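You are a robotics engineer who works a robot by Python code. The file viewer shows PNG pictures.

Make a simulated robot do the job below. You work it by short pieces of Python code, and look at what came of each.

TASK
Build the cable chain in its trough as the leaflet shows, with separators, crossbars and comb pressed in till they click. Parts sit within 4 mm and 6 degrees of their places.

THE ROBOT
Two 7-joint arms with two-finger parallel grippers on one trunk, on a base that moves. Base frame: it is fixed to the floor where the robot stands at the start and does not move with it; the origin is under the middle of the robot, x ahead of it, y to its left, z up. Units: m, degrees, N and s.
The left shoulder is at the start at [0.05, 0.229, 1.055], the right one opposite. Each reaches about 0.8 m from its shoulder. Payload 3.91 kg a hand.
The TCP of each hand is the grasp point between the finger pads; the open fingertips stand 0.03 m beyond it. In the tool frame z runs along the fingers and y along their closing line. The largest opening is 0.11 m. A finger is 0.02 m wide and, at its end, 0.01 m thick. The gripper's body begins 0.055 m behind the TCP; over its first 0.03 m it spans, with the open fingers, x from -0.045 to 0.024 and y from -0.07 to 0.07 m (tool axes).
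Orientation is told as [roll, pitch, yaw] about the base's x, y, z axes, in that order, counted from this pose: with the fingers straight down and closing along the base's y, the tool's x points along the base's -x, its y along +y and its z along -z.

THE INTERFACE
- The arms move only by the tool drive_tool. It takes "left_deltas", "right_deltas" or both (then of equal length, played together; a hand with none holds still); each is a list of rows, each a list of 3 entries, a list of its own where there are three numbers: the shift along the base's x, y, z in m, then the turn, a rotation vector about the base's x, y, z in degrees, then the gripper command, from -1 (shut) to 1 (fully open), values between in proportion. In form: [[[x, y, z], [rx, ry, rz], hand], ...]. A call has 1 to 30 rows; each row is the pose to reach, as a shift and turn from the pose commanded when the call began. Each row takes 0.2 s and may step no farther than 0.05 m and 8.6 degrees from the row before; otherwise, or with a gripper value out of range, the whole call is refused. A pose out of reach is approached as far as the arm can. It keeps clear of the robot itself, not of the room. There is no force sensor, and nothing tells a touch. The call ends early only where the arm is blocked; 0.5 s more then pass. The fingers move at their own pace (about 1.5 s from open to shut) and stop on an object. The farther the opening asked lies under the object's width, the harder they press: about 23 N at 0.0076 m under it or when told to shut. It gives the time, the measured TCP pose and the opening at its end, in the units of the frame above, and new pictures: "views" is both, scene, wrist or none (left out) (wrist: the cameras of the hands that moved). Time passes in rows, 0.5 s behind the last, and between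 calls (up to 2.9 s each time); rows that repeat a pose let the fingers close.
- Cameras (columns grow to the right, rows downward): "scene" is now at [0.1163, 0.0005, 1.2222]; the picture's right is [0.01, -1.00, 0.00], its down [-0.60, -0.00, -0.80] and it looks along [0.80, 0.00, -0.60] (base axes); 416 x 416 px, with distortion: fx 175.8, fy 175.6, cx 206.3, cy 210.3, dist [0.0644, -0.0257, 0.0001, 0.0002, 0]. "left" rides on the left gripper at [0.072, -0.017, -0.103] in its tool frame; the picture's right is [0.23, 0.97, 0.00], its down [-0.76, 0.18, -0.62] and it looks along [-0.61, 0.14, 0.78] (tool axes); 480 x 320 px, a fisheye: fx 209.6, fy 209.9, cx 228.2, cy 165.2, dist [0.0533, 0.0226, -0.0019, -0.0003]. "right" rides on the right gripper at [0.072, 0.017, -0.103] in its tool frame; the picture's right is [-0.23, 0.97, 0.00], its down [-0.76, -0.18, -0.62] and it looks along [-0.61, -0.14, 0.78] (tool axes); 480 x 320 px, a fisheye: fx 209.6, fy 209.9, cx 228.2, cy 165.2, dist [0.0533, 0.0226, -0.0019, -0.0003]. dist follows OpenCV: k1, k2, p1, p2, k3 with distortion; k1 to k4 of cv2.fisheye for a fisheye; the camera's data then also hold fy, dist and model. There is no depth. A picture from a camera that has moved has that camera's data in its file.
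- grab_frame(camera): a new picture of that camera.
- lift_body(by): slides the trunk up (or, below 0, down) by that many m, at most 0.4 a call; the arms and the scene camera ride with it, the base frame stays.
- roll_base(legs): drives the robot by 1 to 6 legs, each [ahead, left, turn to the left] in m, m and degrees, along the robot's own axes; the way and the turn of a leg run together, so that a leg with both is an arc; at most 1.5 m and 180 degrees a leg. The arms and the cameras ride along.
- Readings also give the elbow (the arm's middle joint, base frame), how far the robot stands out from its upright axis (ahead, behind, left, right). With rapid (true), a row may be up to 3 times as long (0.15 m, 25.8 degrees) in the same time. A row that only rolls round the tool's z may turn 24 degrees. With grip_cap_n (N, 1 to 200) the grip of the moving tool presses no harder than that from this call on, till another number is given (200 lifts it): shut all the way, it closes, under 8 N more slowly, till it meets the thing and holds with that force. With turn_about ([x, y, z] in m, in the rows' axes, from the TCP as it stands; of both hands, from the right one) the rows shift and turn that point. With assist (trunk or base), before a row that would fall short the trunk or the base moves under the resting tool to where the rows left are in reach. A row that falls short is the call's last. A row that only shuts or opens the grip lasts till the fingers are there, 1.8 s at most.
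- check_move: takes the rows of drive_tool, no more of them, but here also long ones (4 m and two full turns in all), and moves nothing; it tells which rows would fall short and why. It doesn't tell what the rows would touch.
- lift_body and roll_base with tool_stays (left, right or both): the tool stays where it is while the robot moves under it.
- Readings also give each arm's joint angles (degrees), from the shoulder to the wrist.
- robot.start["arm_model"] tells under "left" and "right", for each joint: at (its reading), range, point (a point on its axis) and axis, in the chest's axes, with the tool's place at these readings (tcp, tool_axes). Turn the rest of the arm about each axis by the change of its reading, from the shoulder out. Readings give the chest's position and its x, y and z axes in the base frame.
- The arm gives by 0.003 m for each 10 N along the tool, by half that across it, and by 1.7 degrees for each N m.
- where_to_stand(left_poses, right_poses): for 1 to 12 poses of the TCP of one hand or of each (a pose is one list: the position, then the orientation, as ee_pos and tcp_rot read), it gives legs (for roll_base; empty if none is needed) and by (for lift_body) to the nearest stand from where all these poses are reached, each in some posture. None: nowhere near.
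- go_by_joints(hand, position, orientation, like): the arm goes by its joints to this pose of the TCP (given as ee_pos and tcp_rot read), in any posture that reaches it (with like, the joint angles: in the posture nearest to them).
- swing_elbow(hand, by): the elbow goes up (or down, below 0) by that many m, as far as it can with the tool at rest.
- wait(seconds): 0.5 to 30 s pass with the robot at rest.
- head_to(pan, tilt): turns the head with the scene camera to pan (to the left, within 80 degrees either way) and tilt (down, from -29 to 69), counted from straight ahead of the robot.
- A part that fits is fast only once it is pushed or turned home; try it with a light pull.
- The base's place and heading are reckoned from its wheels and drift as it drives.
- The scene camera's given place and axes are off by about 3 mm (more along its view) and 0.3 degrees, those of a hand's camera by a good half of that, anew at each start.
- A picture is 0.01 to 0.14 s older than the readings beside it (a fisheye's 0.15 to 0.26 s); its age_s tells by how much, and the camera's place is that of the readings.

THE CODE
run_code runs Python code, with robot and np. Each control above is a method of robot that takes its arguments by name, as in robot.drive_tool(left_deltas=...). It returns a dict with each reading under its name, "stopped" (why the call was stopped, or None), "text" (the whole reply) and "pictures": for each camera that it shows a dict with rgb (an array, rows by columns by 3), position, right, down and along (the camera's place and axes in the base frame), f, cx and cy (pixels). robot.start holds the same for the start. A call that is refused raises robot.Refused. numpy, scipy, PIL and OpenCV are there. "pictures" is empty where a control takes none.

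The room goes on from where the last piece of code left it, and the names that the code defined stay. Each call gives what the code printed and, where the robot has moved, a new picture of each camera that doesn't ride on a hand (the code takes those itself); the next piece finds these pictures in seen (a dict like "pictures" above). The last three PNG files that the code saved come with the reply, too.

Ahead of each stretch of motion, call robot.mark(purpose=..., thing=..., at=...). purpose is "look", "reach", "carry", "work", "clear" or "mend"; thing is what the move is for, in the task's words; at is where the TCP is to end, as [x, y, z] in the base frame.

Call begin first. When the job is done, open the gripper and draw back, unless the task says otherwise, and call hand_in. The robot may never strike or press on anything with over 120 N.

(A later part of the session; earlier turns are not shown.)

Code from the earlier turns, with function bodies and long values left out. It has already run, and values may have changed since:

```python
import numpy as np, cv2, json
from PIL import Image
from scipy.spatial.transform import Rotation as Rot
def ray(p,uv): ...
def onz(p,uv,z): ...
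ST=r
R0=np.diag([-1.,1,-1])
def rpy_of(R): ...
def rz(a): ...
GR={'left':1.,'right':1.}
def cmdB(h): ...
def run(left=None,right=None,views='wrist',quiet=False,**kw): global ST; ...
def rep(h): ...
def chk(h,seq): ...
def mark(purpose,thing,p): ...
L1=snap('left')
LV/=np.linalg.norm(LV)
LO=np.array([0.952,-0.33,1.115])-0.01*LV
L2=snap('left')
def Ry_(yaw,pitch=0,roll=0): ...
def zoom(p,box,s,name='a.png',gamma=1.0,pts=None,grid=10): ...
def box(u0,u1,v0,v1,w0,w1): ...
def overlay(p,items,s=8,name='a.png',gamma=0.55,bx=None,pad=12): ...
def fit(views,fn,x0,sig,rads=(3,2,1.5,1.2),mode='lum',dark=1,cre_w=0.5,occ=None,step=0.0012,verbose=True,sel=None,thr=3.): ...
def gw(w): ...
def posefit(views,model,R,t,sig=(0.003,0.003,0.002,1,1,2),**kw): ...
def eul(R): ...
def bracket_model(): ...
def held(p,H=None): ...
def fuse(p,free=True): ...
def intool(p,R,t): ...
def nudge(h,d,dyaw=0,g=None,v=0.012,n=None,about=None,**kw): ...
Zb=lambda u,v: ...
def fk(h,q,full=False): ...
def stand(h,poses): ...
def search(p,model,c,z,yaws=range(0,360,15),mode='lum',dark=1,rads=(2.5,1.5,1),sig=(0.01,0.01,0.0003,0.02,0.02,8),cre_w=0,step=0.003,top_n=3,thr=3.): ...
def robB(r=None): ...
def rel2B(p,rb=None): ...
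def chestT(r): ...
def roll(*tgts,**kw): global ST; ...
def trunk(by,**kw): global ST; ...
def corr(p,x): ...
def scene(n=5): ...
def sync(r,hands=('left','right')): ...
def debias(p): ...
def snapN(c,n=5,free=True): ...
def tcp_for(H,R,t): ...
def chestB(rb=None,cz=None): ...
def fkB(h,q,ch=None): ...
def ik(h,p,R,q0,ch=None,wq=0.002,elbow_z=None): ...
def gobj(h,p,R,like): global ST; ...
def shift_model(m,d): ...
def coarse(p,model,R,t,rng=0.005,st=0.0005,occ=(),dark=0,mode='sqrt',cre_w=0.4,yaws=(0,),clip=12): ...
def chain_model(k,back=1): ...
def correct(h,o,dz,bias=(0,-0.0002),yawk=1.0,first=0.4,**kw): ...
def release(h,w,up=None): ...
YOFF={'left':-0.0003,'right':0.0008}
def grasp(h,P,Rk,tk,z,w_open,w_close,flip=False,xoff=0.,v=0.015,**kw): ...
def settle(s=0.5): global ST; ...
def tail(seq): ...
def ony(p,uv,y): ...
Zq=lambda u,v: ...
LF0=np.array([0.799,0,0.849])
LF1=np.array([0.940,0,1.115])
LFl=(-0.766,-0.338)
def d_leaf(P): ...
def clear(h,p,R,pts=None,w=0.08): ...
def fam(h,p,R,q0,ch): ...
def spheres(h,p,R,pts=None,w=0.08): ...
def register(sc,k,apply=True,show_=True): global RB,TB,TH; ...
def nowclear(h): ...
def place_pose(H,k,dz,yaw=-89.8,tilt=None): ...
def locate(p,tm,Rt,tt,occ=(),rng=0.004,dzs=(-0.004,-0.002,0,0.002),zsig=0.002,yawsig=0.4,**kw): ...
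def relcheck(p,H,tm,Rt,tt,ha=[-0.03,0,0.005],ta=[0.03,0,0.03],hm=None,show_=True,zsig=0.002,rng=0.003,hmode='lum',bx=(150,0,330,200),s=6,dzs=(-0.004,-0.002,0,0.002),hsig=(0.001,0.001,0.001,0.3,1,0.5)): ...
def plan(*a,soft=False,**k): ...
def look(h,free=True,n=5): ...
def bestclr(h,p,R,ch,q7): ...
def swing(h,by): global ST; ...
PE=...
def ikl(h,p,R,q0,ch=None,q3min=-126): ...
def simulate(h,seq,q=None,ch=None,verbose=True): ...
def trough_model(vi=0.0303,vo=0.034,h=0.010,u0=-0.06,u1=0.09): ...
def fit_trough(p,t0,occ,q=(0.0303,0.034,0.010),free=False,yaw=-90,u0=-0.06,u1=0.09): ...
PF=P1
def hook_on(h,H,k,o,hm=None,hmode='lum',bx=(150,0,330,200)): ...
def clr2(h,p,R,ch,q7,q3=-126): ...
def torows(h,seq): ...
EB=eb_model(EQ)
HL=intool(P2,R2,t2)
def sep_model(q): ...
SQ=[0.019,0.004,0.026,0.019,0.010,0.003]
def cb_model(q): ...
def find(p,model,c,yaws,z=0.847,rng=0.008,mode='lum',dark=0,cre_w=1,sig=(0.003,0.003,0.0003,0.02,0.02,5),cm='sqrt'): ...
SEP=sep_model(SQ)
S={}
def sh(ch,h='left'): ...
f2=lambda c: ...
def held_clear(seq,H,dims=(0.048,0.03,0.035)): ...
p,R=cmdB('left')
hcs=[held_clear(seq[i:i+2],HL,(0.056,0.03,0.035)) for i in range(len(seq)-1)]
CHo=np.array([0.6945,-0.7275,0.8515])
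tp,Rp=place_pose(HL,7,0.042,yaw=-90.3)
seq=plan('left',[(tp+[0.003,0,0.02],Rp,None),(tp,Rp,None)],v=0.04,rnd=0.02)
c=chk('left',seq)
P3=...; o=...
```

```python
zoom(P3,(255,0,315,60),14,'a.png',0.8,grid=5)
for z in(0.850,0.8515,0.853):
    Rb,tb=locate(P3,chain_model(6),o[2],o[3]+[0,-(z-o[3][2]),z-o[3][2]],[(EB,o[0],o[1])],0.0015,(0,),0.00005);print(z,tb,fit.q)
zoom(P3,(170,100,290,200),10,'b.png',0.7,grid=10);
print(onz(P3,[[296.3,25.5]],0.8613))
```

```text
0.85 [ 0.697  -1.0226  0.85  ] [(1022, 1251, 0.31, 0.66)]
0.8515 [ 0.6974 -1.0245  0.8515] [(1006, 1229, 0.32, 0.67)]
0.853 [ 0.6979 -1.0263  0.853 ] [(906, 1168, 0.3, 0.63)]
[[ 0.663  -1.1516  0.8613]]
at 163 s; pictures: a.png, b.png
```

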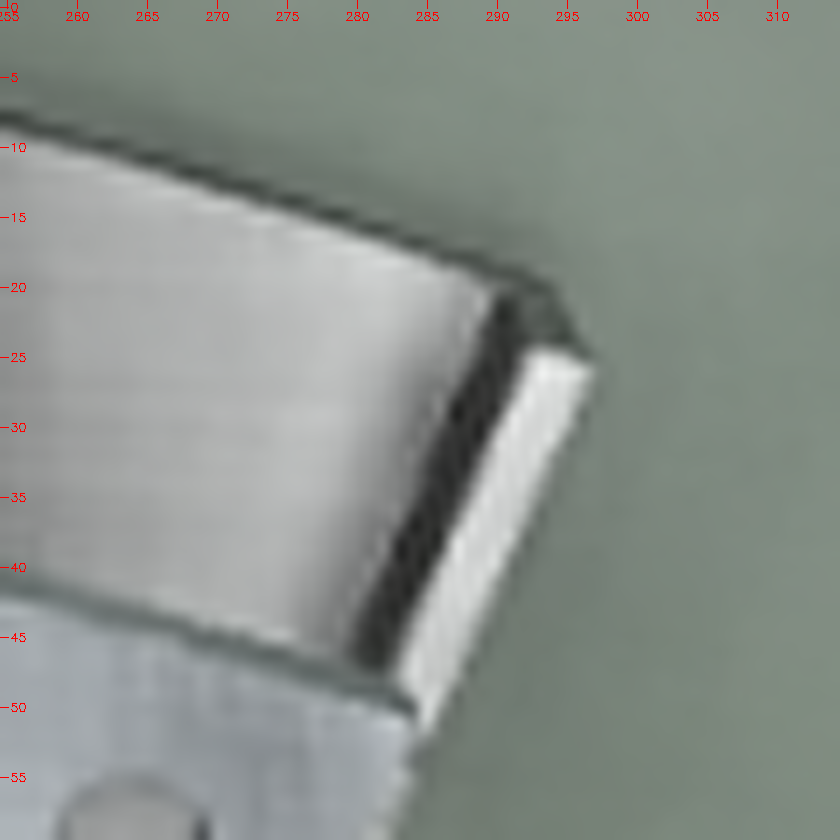

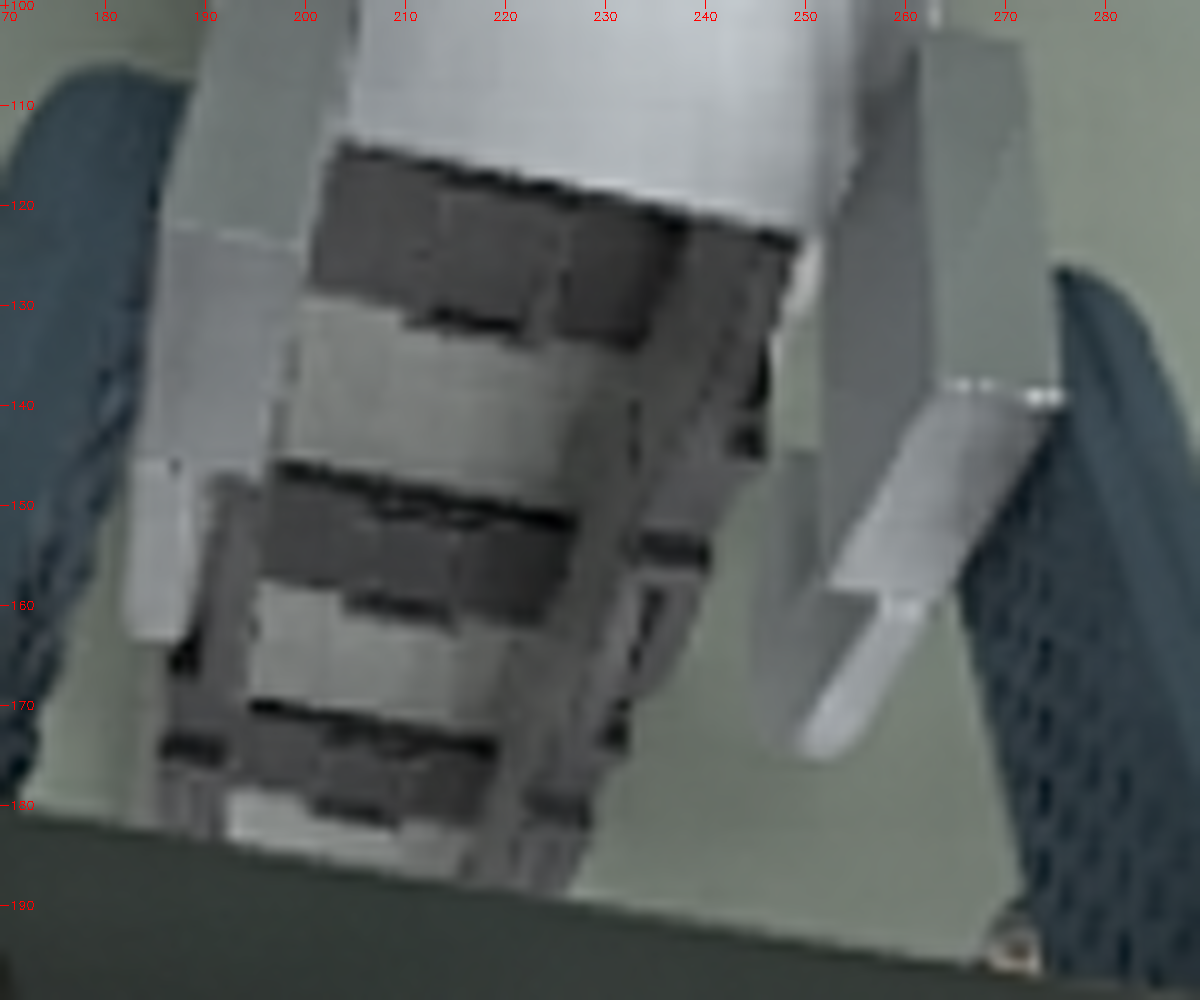

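```python
o=(o[0],o[1],o[2],np.array([0.6973,-1.0243,0.8514]),np.array([-0.0019,-0.0031,0]))
o,P6=hook_on('left',HL,7,o,hm=EB,bx=(150,20,320,205))
```

```text
left t 163.5 pos [ 0.6961 -1.0899  0.9266] rpy [  0.  -18.4  89.9] err mm [-0.5 -0.2 -0.5] rot err [-0.1  0.  -0. ] w 0.0575 q [87.5, -2.2, -112.7, 63.7, -75.4, 85.9, 19.8] elb [ 0.777 -0.882  1.214]
held [ 0.6964 -1.0854  0.8775] [  0.51  -0.17 -90.27] [(791, 855, 0.23, 0.81)] in tool [10.6 -0.4 48. ] 
target [ 0.6974 -1.0239  0.8509] [  0.01   0.01 -90.1 ] [(996, 1324, 0.31, 0.63)] 
 held-target at joint mm [-0.86 -1.43  1.54] bottoms dz 26.6
trough [ 0.6964 -1.0854  0.8509] [  0.       0.     -90.5027] [(208, 223, 0.19, 0.88)]
shift [0.0003 0.0016 0.    ]
left t 165.6 pos [ 0.6961 -1.0881  0.8995] rpy [  0.  -18.3  89.9] err mm [-0.5  0.3  0.3] rot err [-0.2  0.   0.1] w 0.0575 q [84.5, -3.0, -114.0, 61.3, -76.8, 83.9, 18.8] elb [ 0.772 -0.881  1.198]
held [ 0.6964 -1.0843  0.8506] [  0.33   0.31 -90.27] [(734, 782, 0.25, 0.85)] in tool [10.4 -0.3 48.3] 
target [ 0.6965 -1.0242  0.8509] [  0.01  -0.   -90.38] [(810, 1490, 0.33, 0.45)] 
 held-target at joint mm [ 0.17 -0.25 -0.12] bottoms dz -0.3
at 166 s; pictures: scene, a.png
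```

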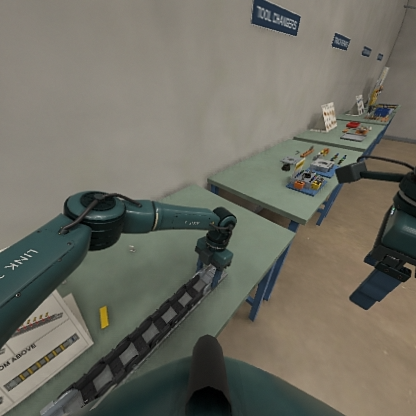

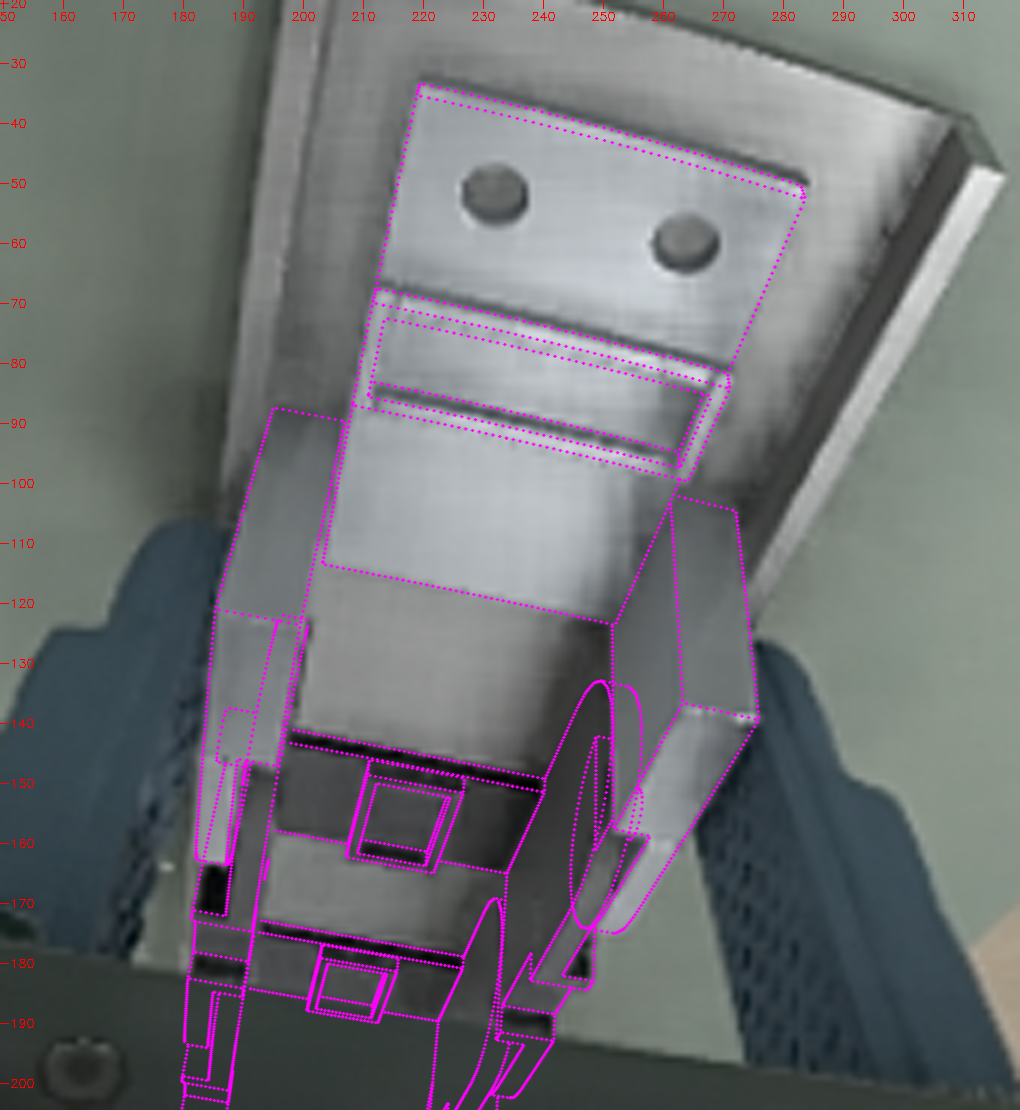

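```python
def toolpt(p,uv,x):
    o=(p['position']-p['tcp'])@p['R']; d=ray(p,uv)[0]@p['R']; return ((o+d*(x-o[0])/d[0])*1000).round(1)
zoom(PF,(90,90,180,180),12,'a.png',0.6); zoom(PF,(270,120,360,210),12,'b.png',0.6); print(PF['w'])
for nm,uv in [('tip inner',(165.5,104)),('tip outer',(153.5,103)),('knee',(143,119.5)),('step',(133,119.5)),('up',(102,161))]: print(nm,toolpt(PF,uv,0.008),toolpt(PF,uv,0.011))
for nm,uv in [('tip inner',(290.5,130.5)),('tip outer',(301,133)),('knee',(311,154)),('step',(319,157)),('up',(343,205))]: print(nm,toolpt(PF,uv,0.008),toolpt(PF,uv,0.011))
sc7=scene(); zoom(sc7,(50,230,150,300),10,'c.png',0.8)
print(onz(sc7,[[131.5,248],[62.3,280]],0.86))
```

```text
0.0905
tip inner [  8.  -48.4  37. ] [ 11.  -46.9  30.5]
tip outer [  8.  -56.9  35.3] [ 11.  -55.   28.8]
knee [  8.  -55.6   9.2] [ 11.  -53.8   4. ]
step [  8.  -61.5   7.2] [ 11.  -59.4   2. ]
up [  8.  -61.3 -34.2] [ 11.  -59.2 -37.4]
tip inner [ 8.  48.  37.2] [11.  45.  30.7]
tip outer [ 8.  57.5 37.5] [11. 54. 31.]
knee [ 8.  56.2  8.6] [11.  52.8  3.4]
step [ 8.  62.3  7.1] [11.  58.6  2. ]
up [  8.   61.7 -36.4] [ 11.   58.  -39.5]
[[ 0.9994 -0.9787  0.86  ]
 [ 1.0352 -0.7622  0.86  ]]
at 166 s; pictures: a.png, b.png, c.png
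```

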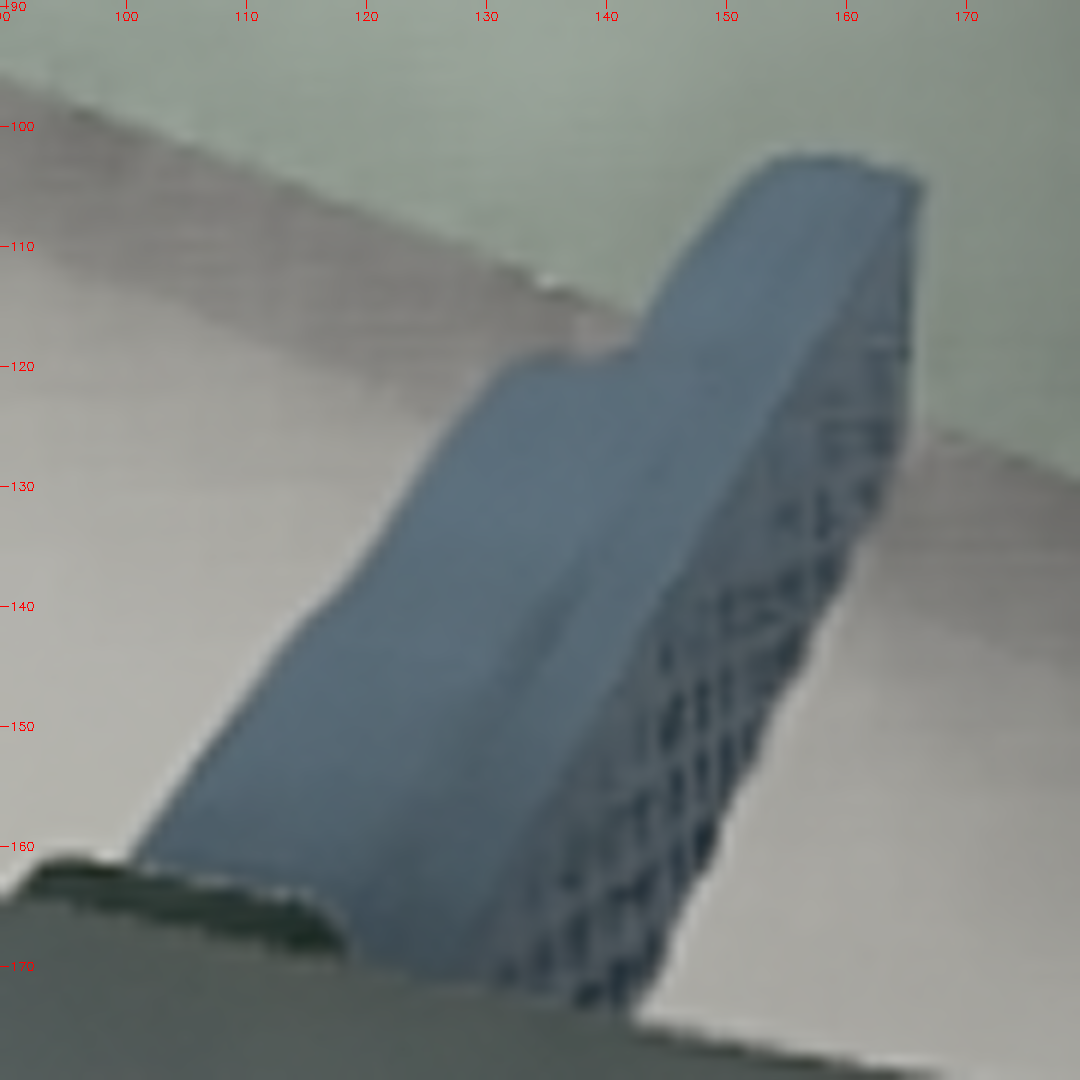

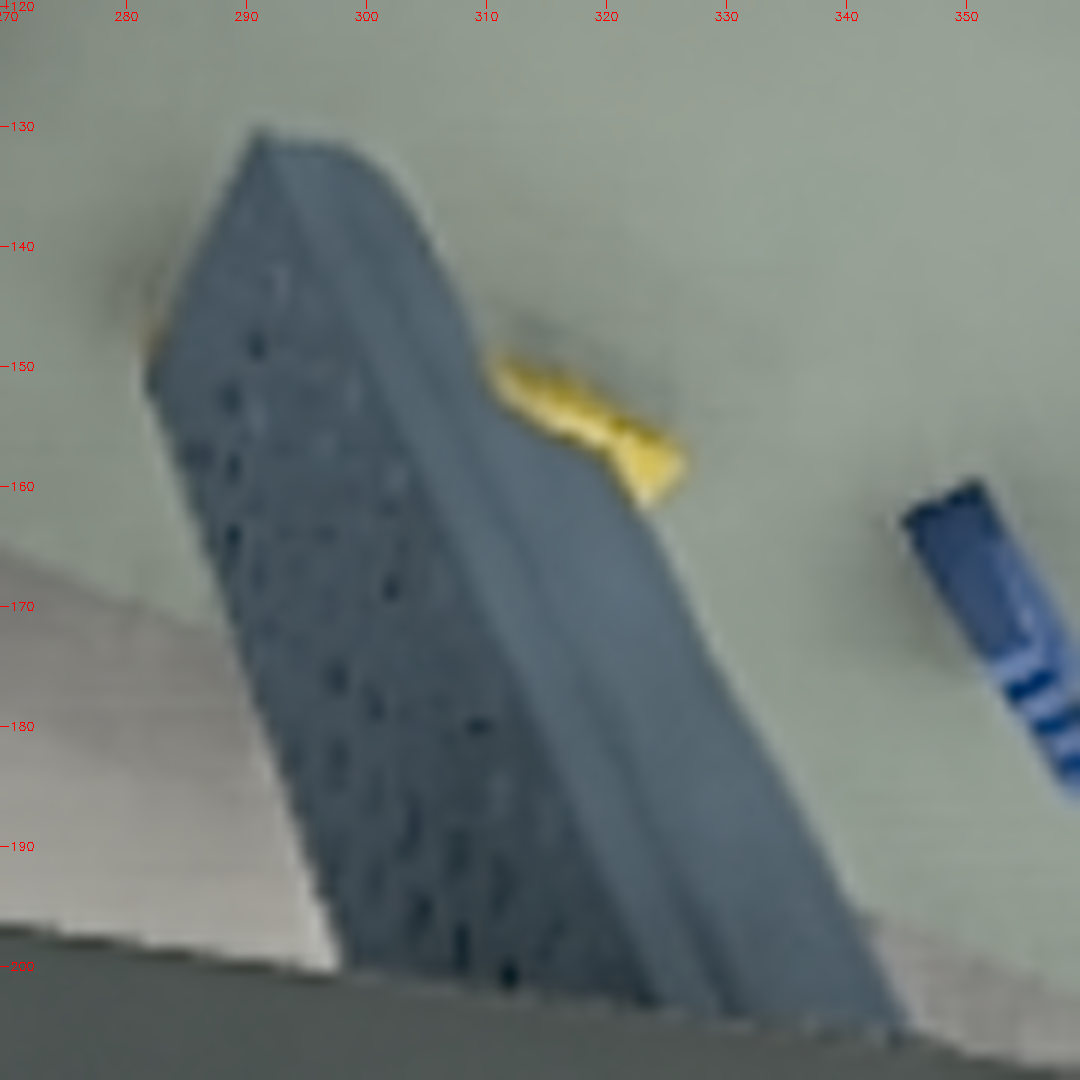

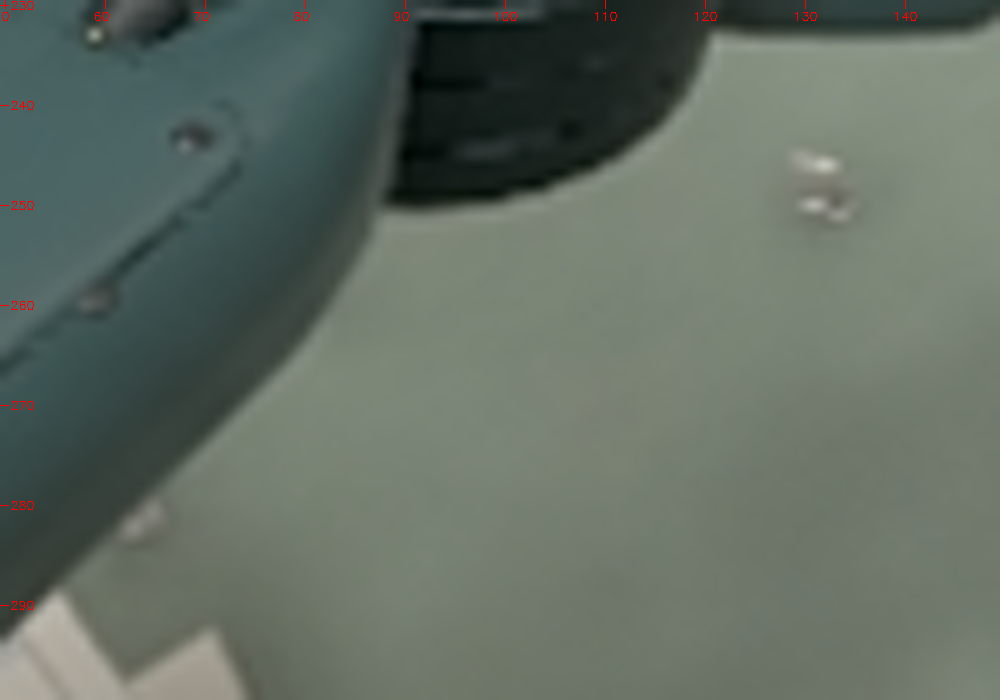

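```python
YOFF['left']=-0.0006
mark('clear','end bracket',[0.70,-1.09,0.95])
p,R=cmdB('left'); p=p-[0,0,0.001]
run(left=[(p,R,GR['left']),(p,R,gw(0.076))],views='none',quiet=True)
tS=np.array([1.000,-0.977,0.847])
mark('reach','separator 1',[tS[0],tS[1],0.891])
seq=plan('left',[(p+[0,0,0.05],R,gw(0.078)),([0.80,-1.06,0.975],Ry_(68,-8),gw(0.06)),([0.98,-0.985,0.95],Ry_(28,0),gw(0.032)),([tS[0],tS[1],0.92],Ry_(24.4),gw(0.03))],v=0.045,w=8.2,rnd=0.025)
s=simulate('left',seq); c=chk('left',seq)
if 'every row' in c['text'] and min(o[3][0] for o in s)>0.02:
    run(left=seq,views='none'); nowclear('left')
    P1=look('left'); Rk,tk=find(P1,SEP,tS,range(10,42,4))
    overlay(P1,[(SEP,Rk,tk)],s=16,gamma=0.9); zoom(P1,(150,30,330,200),6,'b.png',0.8); PS1=P1
```

```text
sim: rows 12 max ik err 0.0 | leaflet clr 0.028 fore row 11 | wall 0.183 body | end q [  86.   35. -109.   60.  -82.   70.  -85.] elbow [ 0.889 -0.716  1.21 ]
every row is in reach
left t 169.6 pos [ 1.0026 -0.9771  0.9199] rpy [-0.2  0.2 24.4] err mm [ 2.6 -0.1 -0.1] rot err [-0.3  0.1  0. ] w 0.0306 q [85.8, 34.9, -108.4, 59.2, -81.9, 70.2, -85.7] elb [ 0.888 -0.718  1.206]
clear now 0.025 fore wall 0.179 body
found [ 0.999  -0.9813  0.8469] 23.8 [(254, 277, 0.25, 0.73)]
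at 170 s; pictures: scene, a.png, b.png
```

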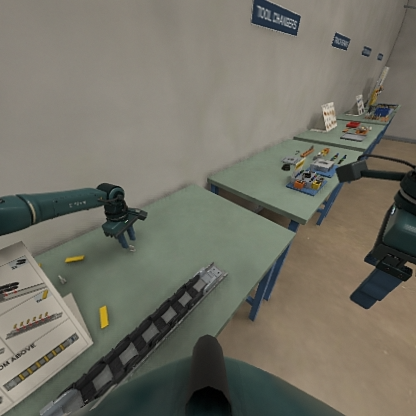

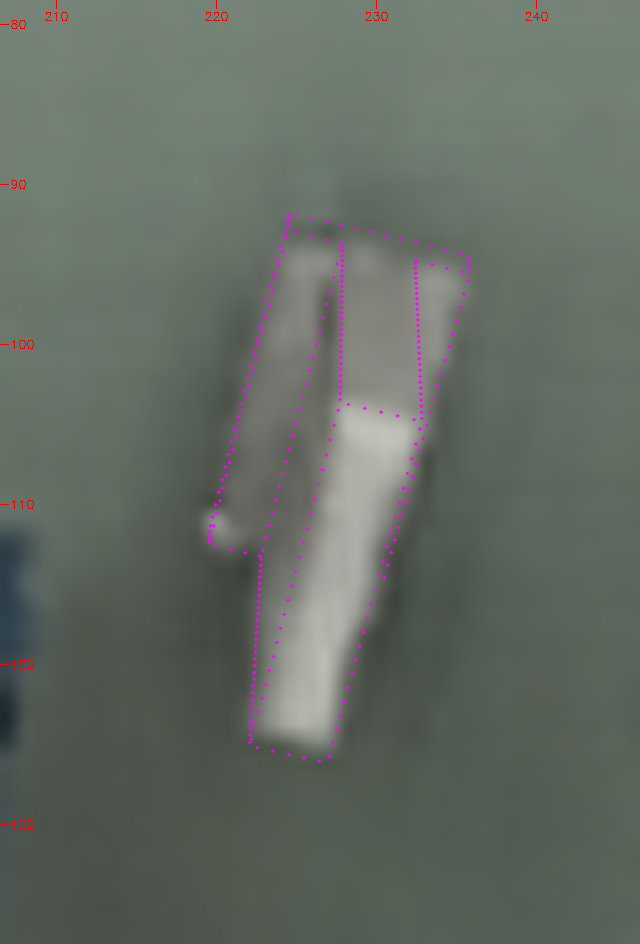

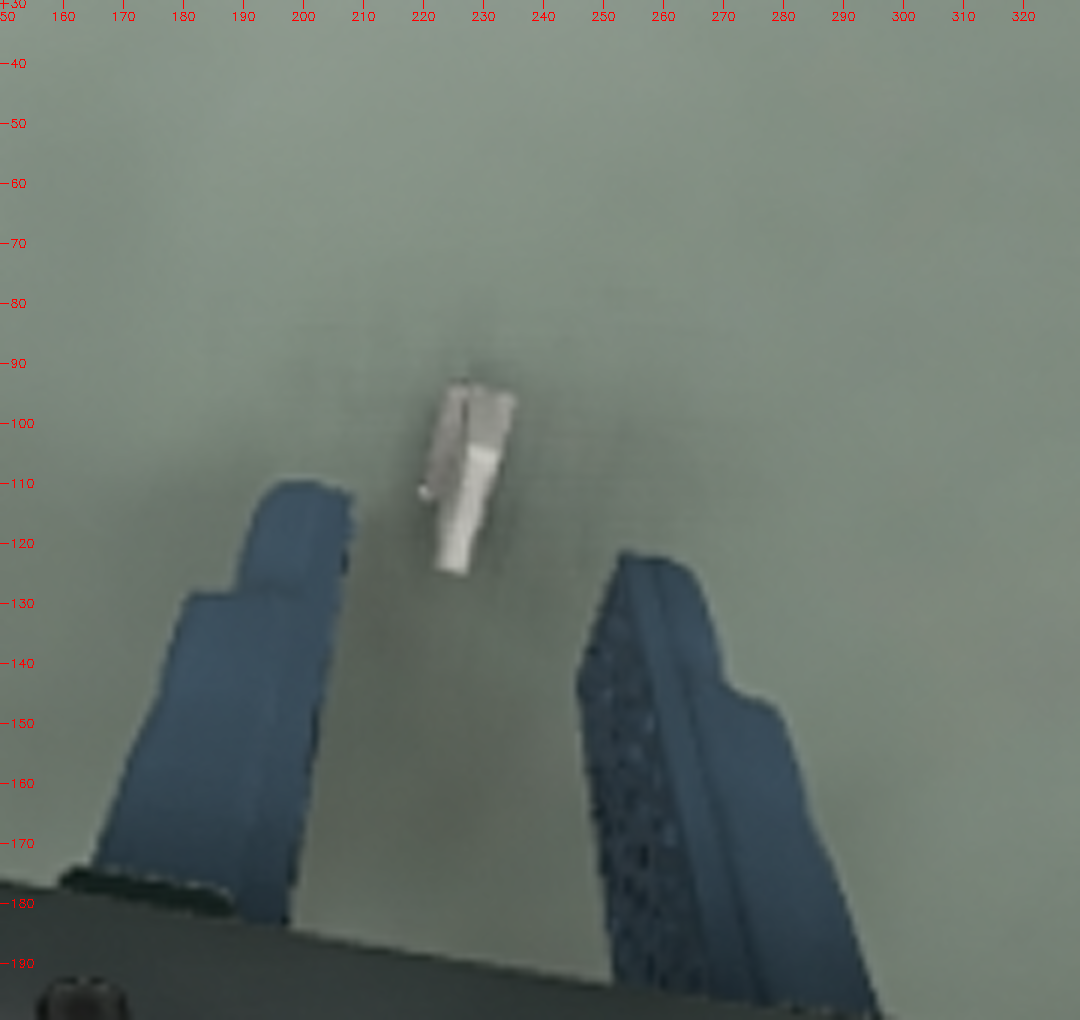

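```python
S['a']=(PE,*find(PE,SEP,[1.046,-0.757],range(-10,24,4),rng=0.004))
vs=[(PS1,Rk,tk)]+[S[k] for k in 'abcde']
def fn(x,i): return sep_model(x[:6]),rz(x[8+3*i])@vs[i][1],vs[i][2]+[x[6+3*i],x[7+3*i],0]
x=fit([v[0] for v in vs],fn,SQ+[0]*18,[0.001,0.0005,0.002,0.001,0.001,0.0007]+[0.002,0.002,3]*6,rads=(1.5,1,1),dark=0,cre_w=1,step=0.0007,thr=2)
print(x[:6]*1000,fit.sd[:6]*1000); SQ=list(x[:6]); SEP=sep_model(SQ)
for i,k in enumerate('abcde'): S[k]=(vs[i+1][0],*fn(x,i+1)[1:]); print(k,S[k][2],eul(S[k][1])[2].round(1))
_,Rk,tk=fn(x,0); print(tk,eul(Rk))
swing('left',0.04); nowclear('left')
grasp('left',P1,Rk,tk,0.891,0.016,-0.01,xoff=0.004); nowclear('left')
P2=look('left')
def fingers(w):
    M=[]
    for s in(1,-1):
        M.append(box(-0.009,0.011,-0.0008+s*w/2,-0.0008+s*(w/2+0.009),0.003,0.0305)); M.append(box(-0.009,0.011,-0.0008+s*w/2,-0.0008+s*(w/2+0.0135),-0.055,0.003))
    return M
overlay(P2,[(SEP,Rk,tk),(fingers(P2['w']),P2['R'],P2['tcp'])],s=14,gamma=0.8,bx=(195,85,265,150)); zoom(P2,(195,85,265,150),14,'b.png',0.8);
```

```text
found [ 1.0448 -0.761   0.847 ] 27.1 [(141, 209, 0.31, 0.51)]
fit (used, of, median px, good share) [(288, 300, 0.29, 0.85), (175, 248, 0.34, 0.56), (265, 283, 0.17, 0.89), (259, 280, 0.22, 0.78), (246, 276, 0.42, 0.7), (254, 276, 0.28, 0.76)]
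[18.0807  3.7027 25.4763 18.1582  9.6227  2.1902] [0.1625 0.0865 0.2375 0.2359 0.139  0.2389]
a [ 1.0444 -0.7614  0.847 ] 26.2
b [ 1.0041 -0.976   0.8494] 23.9
c [ 1.0996 -0.3652  0.847 ] -37.1
d [ 1.0684 -0.271   0.847 ] 44.3
e [ 0.7513 -0.5488  0.847 ] 8.7
[ 0.9989 -0.9813  0.8469] [-0.0002 -0.0001 22.8702]
None
left t 171.5 pos [ 1.0024 -0.9774  0.9203] rpy [-0.2  0.1 24.5] err mm [ 1.7 -0.   0.3] rot err [-0.2  0.   0.1] w 0.0306 q [87.5, 34.3, -112.1, 59.2, -79.3, 68.6, -85.8] elb [ 0.884 -0.721  1.214]
clear now 0.032 fore wall 0.18 body
left t 173.4 pos [ 1.0006 -0.978   0.8915] rpy [-0.2  0.1 23. ] err mm [-0.5  0.6  0.5] rot err [-0.2  0.   0.2] w 0.0028 q [84.0, 32.7, -112.0, 56.4, -79.7, 66.2, -88.1] elb [ 0.884 -0.727  1.2  ]
clear now 0.018 fore wall 0.182 body
at 174 s; pictures: scene, a.png, b.png
```

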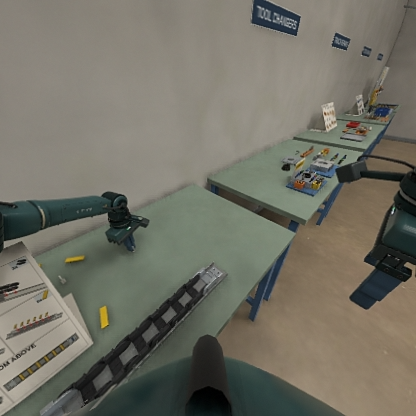

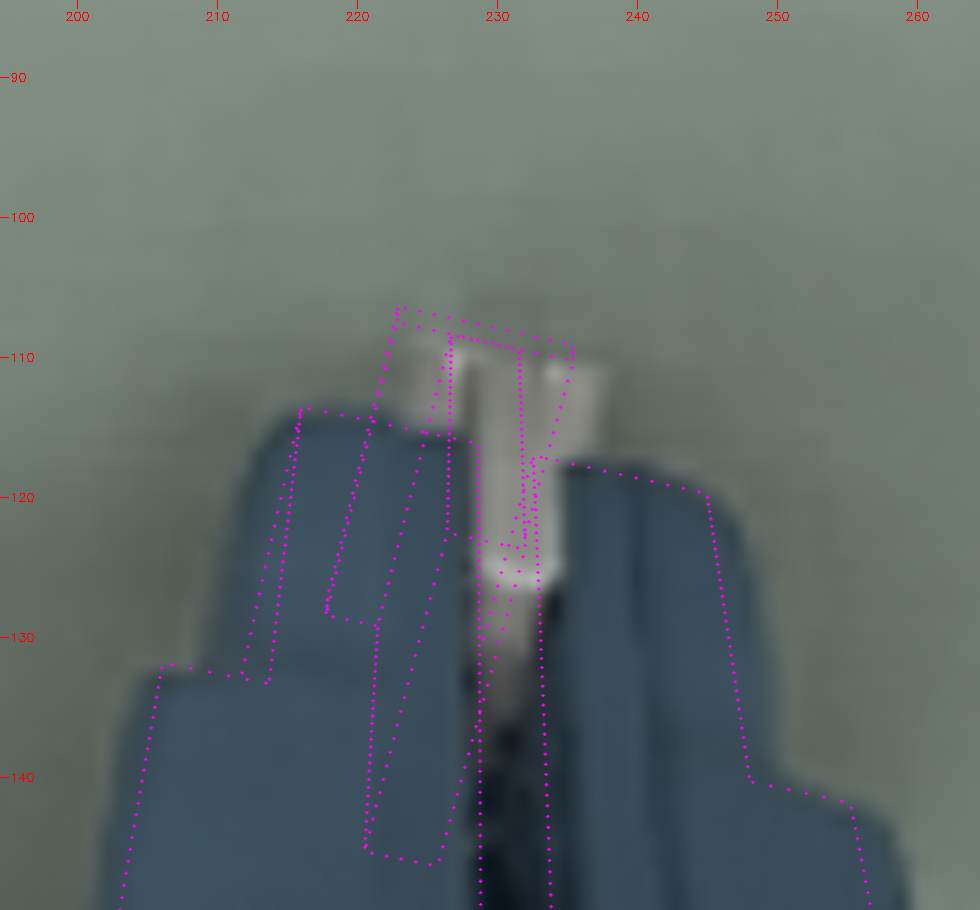

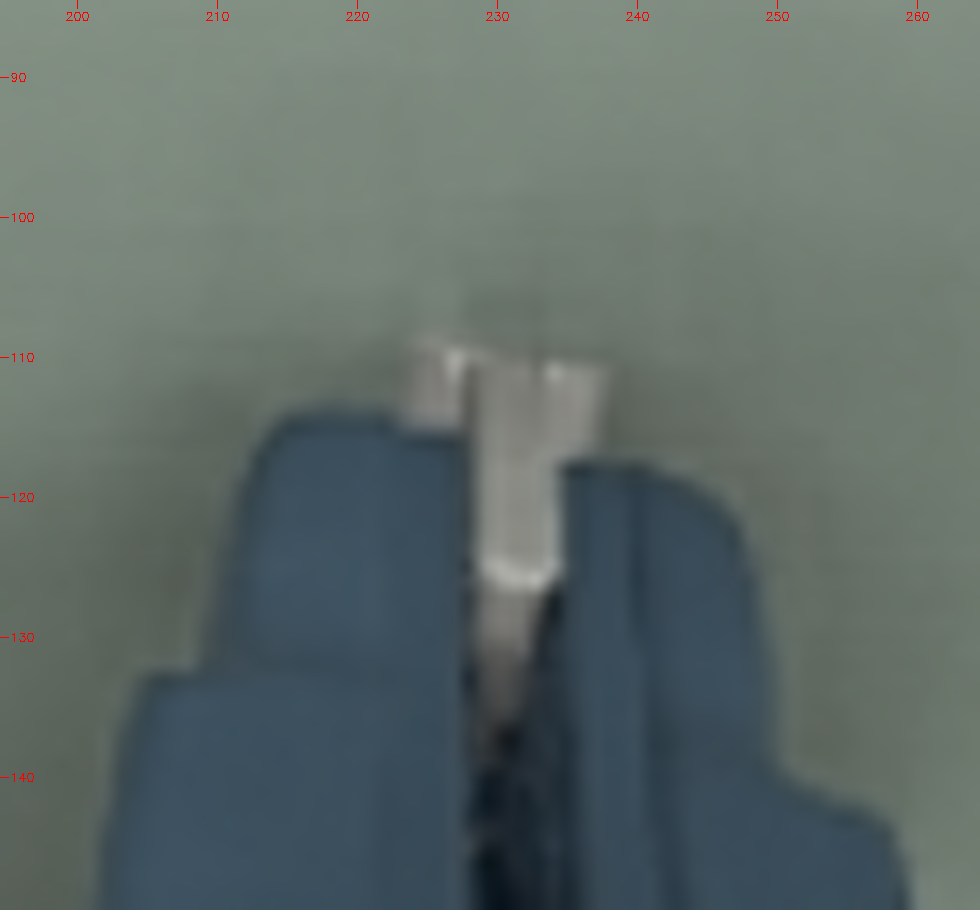

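```python
import time
names=['plan','run','chk','simulate','held_clear','nowclear','clr2','cmdB','meas','rep','mark','nudge','grasp','release','swing','roll','trunk','robB','settle','look','snapN','scene','register','zoom','top','overlay','onz','proj','tri','fit','posefit','coarse','find','locate','relcheck','correct','chain_model','shift_model','fit_trough','intool','held','place_pose','eul','rpy_of','box','prism','sep_model','cb_model','eb_model','fingers','Ry_','gw','ik','ikl','fkB','chestB','rel2B','sync']
import os
print([f for f in os.listdir('.') if f.endswith('.png')])
rep('left'); rep('right')
zoom(P2,(190,80,280,180),10,'a.png',0.7)
try:
    Image.fromarray(np.clip(LV,0,255).astype(np.uint8)).save('b.png') if hasattr(LV,'shape') and LV.ndim==3 else print(type(LV),LV)
except Exception as e: print(e)
print(Rk,tk,eul(Rk))
```

```text
['a.png', 'c.png', 'left.png', 'b.png', 'right.png']
left t 173.9 pos [ 1.0008 -0.9779  0.8915] rpy [-0.2  0.1 23. ] err mm [-0.2  0.6  0.4] rot err [-0.2  0.   0.2] w 0.0028 q [84.0, 32.7, -112.0, 56.4, -79.7, 66.2, -88.1] elb [ 0.884 -0.727  1.2  ]
right t 173.9 pos [ 0.4019 -1.117   1.1812] rpy [  0.1  -0.1 178.5] err mm [-0.1  0.1  0. ] rot err [0. 0. 0.] w 0.08 q [144.4, 66.5, -114.7, 137.3, -57.4, 93.3, 22.2] elb [ 0.115 -1.206  1.343]
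<class 'numpy.ndarray'> [-0.5067  0.     -0.8621]
[[ 0.9214 -0.3886 -0.    ]
 [ 0.3886  0.9214  0.    ]
 [ 0.     -0.      1.    ]] [ 0.9989 -0.9813  0.8469] [-0.0002 -0.0001 22.8702]
at 174 s; pictures: a.png
```

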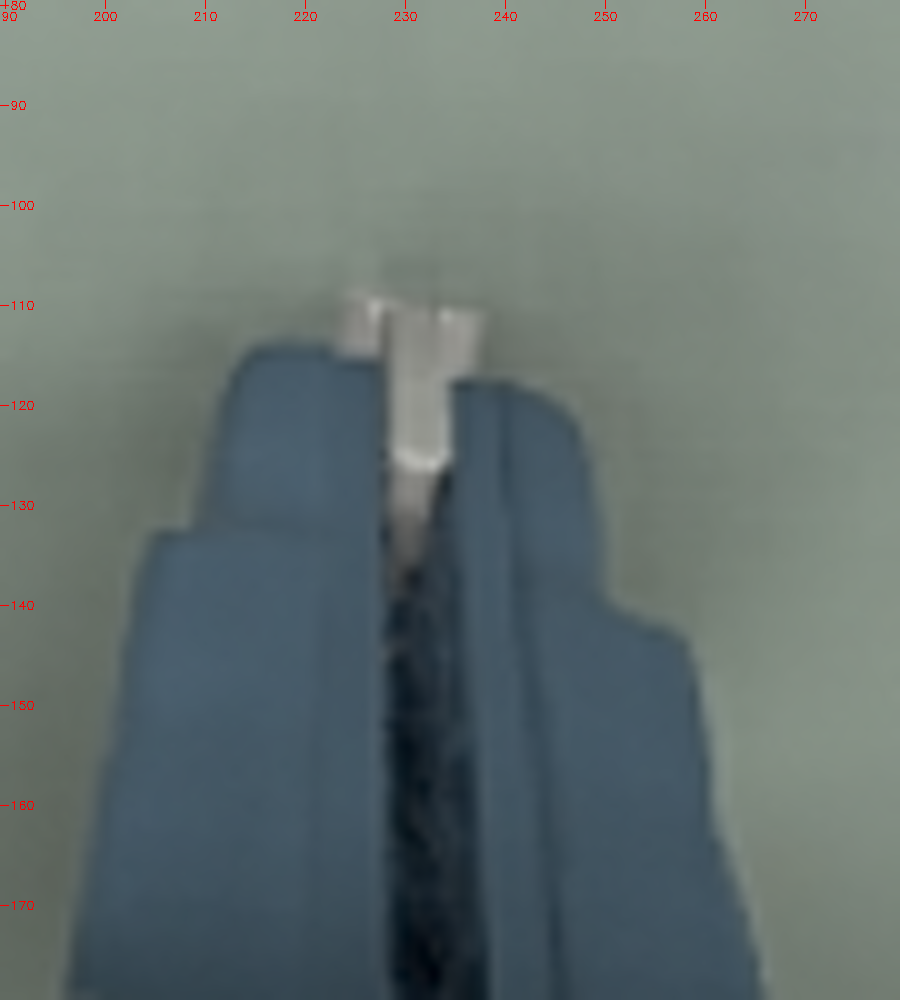

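```python
print(LO,LV,LF0,LF1,LFl)
for nm in ['L1','L2']:
    p=globals()[nm]; print(nm,p['position'],p['along'])
up=(np.array(LF1)-np.array(LF0))
print(up)
zoom(L1,(0,0,480,320),3,'a.png',0.9,grid=0); zoom(L2,(0,0,480,320),3,'b.png',0.9,grid=0)
```

```text
[ 0.9571 -0.33    1.1236] [-0.5067  0.     -0.8621] [0.799 0.    0.849] [0.94  0.    1.115] (-0.766, -0.338)
L1 [ 0.7152 -0.5606  1.128 ] [ 0.9867  0.143  -0.0768]
L2 [ 0.685  -0.6346  1.0117] [ 0.9798  0.1424 -0.1397]
[0.141 0.    0.266]
at 174 s; pictures: a.png, b.png
```

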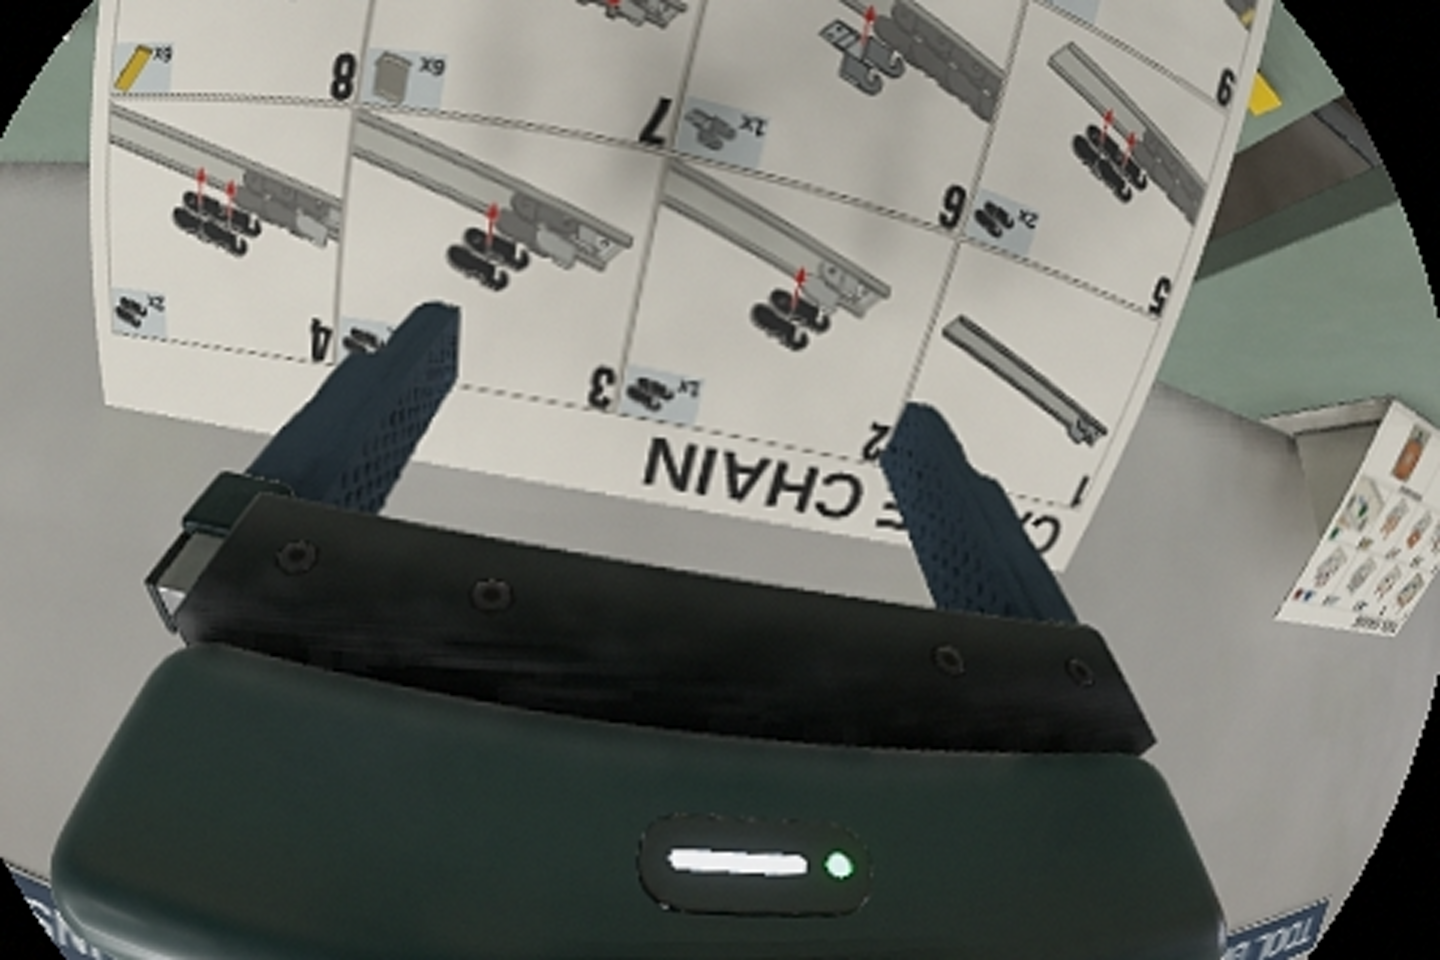

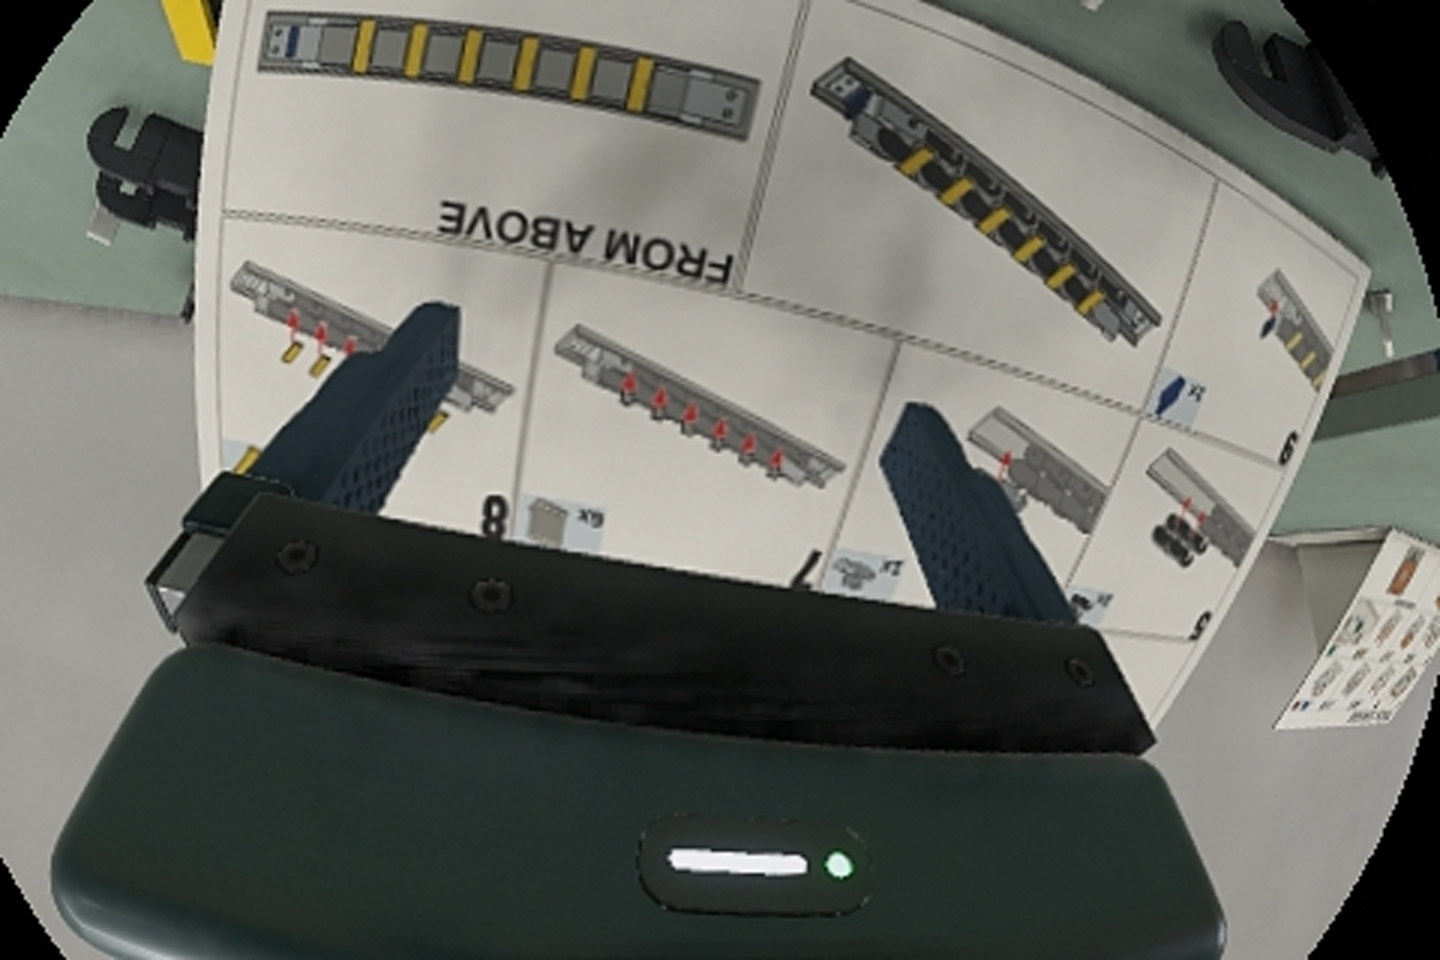

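```python
def sepfit(P,H0,sig=(0.002,0.002,0.0003,0.3,0.3,0.3),show_=True,w=0.0037,**kw):
    R,t=held(P,H0); F=[(fingers(w),P['R'],P['tcp'])]
    R2,t2=posefit(P,SEP,R,t,sig=sig,rads=(2,1.5,1.2,1),dark=0,cre_w=1,step=0.0005,occ=lambda i:F,thr=2,**kw)
    H=intool(P,R2,t2); print('in tool mm',(H[1]*1000).round(2),'rot',Rot.from_matrix(H[0]@H0[0].T).as_rotvec(degrees=True).round(2))
    if show_: overlay(P,[(SEP,R2,t2)],s=12,bx=(200,90,270,160),gamma=0.7)
    return H
Hs0=(R0.T@np.eye(3),np.array([0.003,-0.0007,0.0445]))
print(Hs0[0], P2['tcp'],rpy_of(P2['R']))
Hs=sepfit(P2,Hs0)
F=fingers(0.0037)
overlay(P2,[(F,P2['R'],P2['tcp'])],s=12,bx=(200,90,270,160),gamma=0.7,name='b.png')
print(intool(P2,Rk,tk))
```

```text
[[-1.  0.  0.]
 [ 0.  1.  0.]
 [ 0.  0. -1.]] [ 1.0006 -0.9784  0.8911] [-0.1375  0.1472 22.9755]
fit (used, of, median px, good share) [(166, 175, 0.19, 0.82)]
in tool mm [ 1.8  -0.33 44.47] rot [-0.02  0.05 -0.01]
(array([[-1.    , -0.0018,  0.0026],
       [-0.0018,  1.    , -0.0024],
       [-0.0026, -0.0024, -1.    ]]), array([ 0.0026, -0.002 ,  0.0441]))
at 174 s; pictures: a.png, b.png
```

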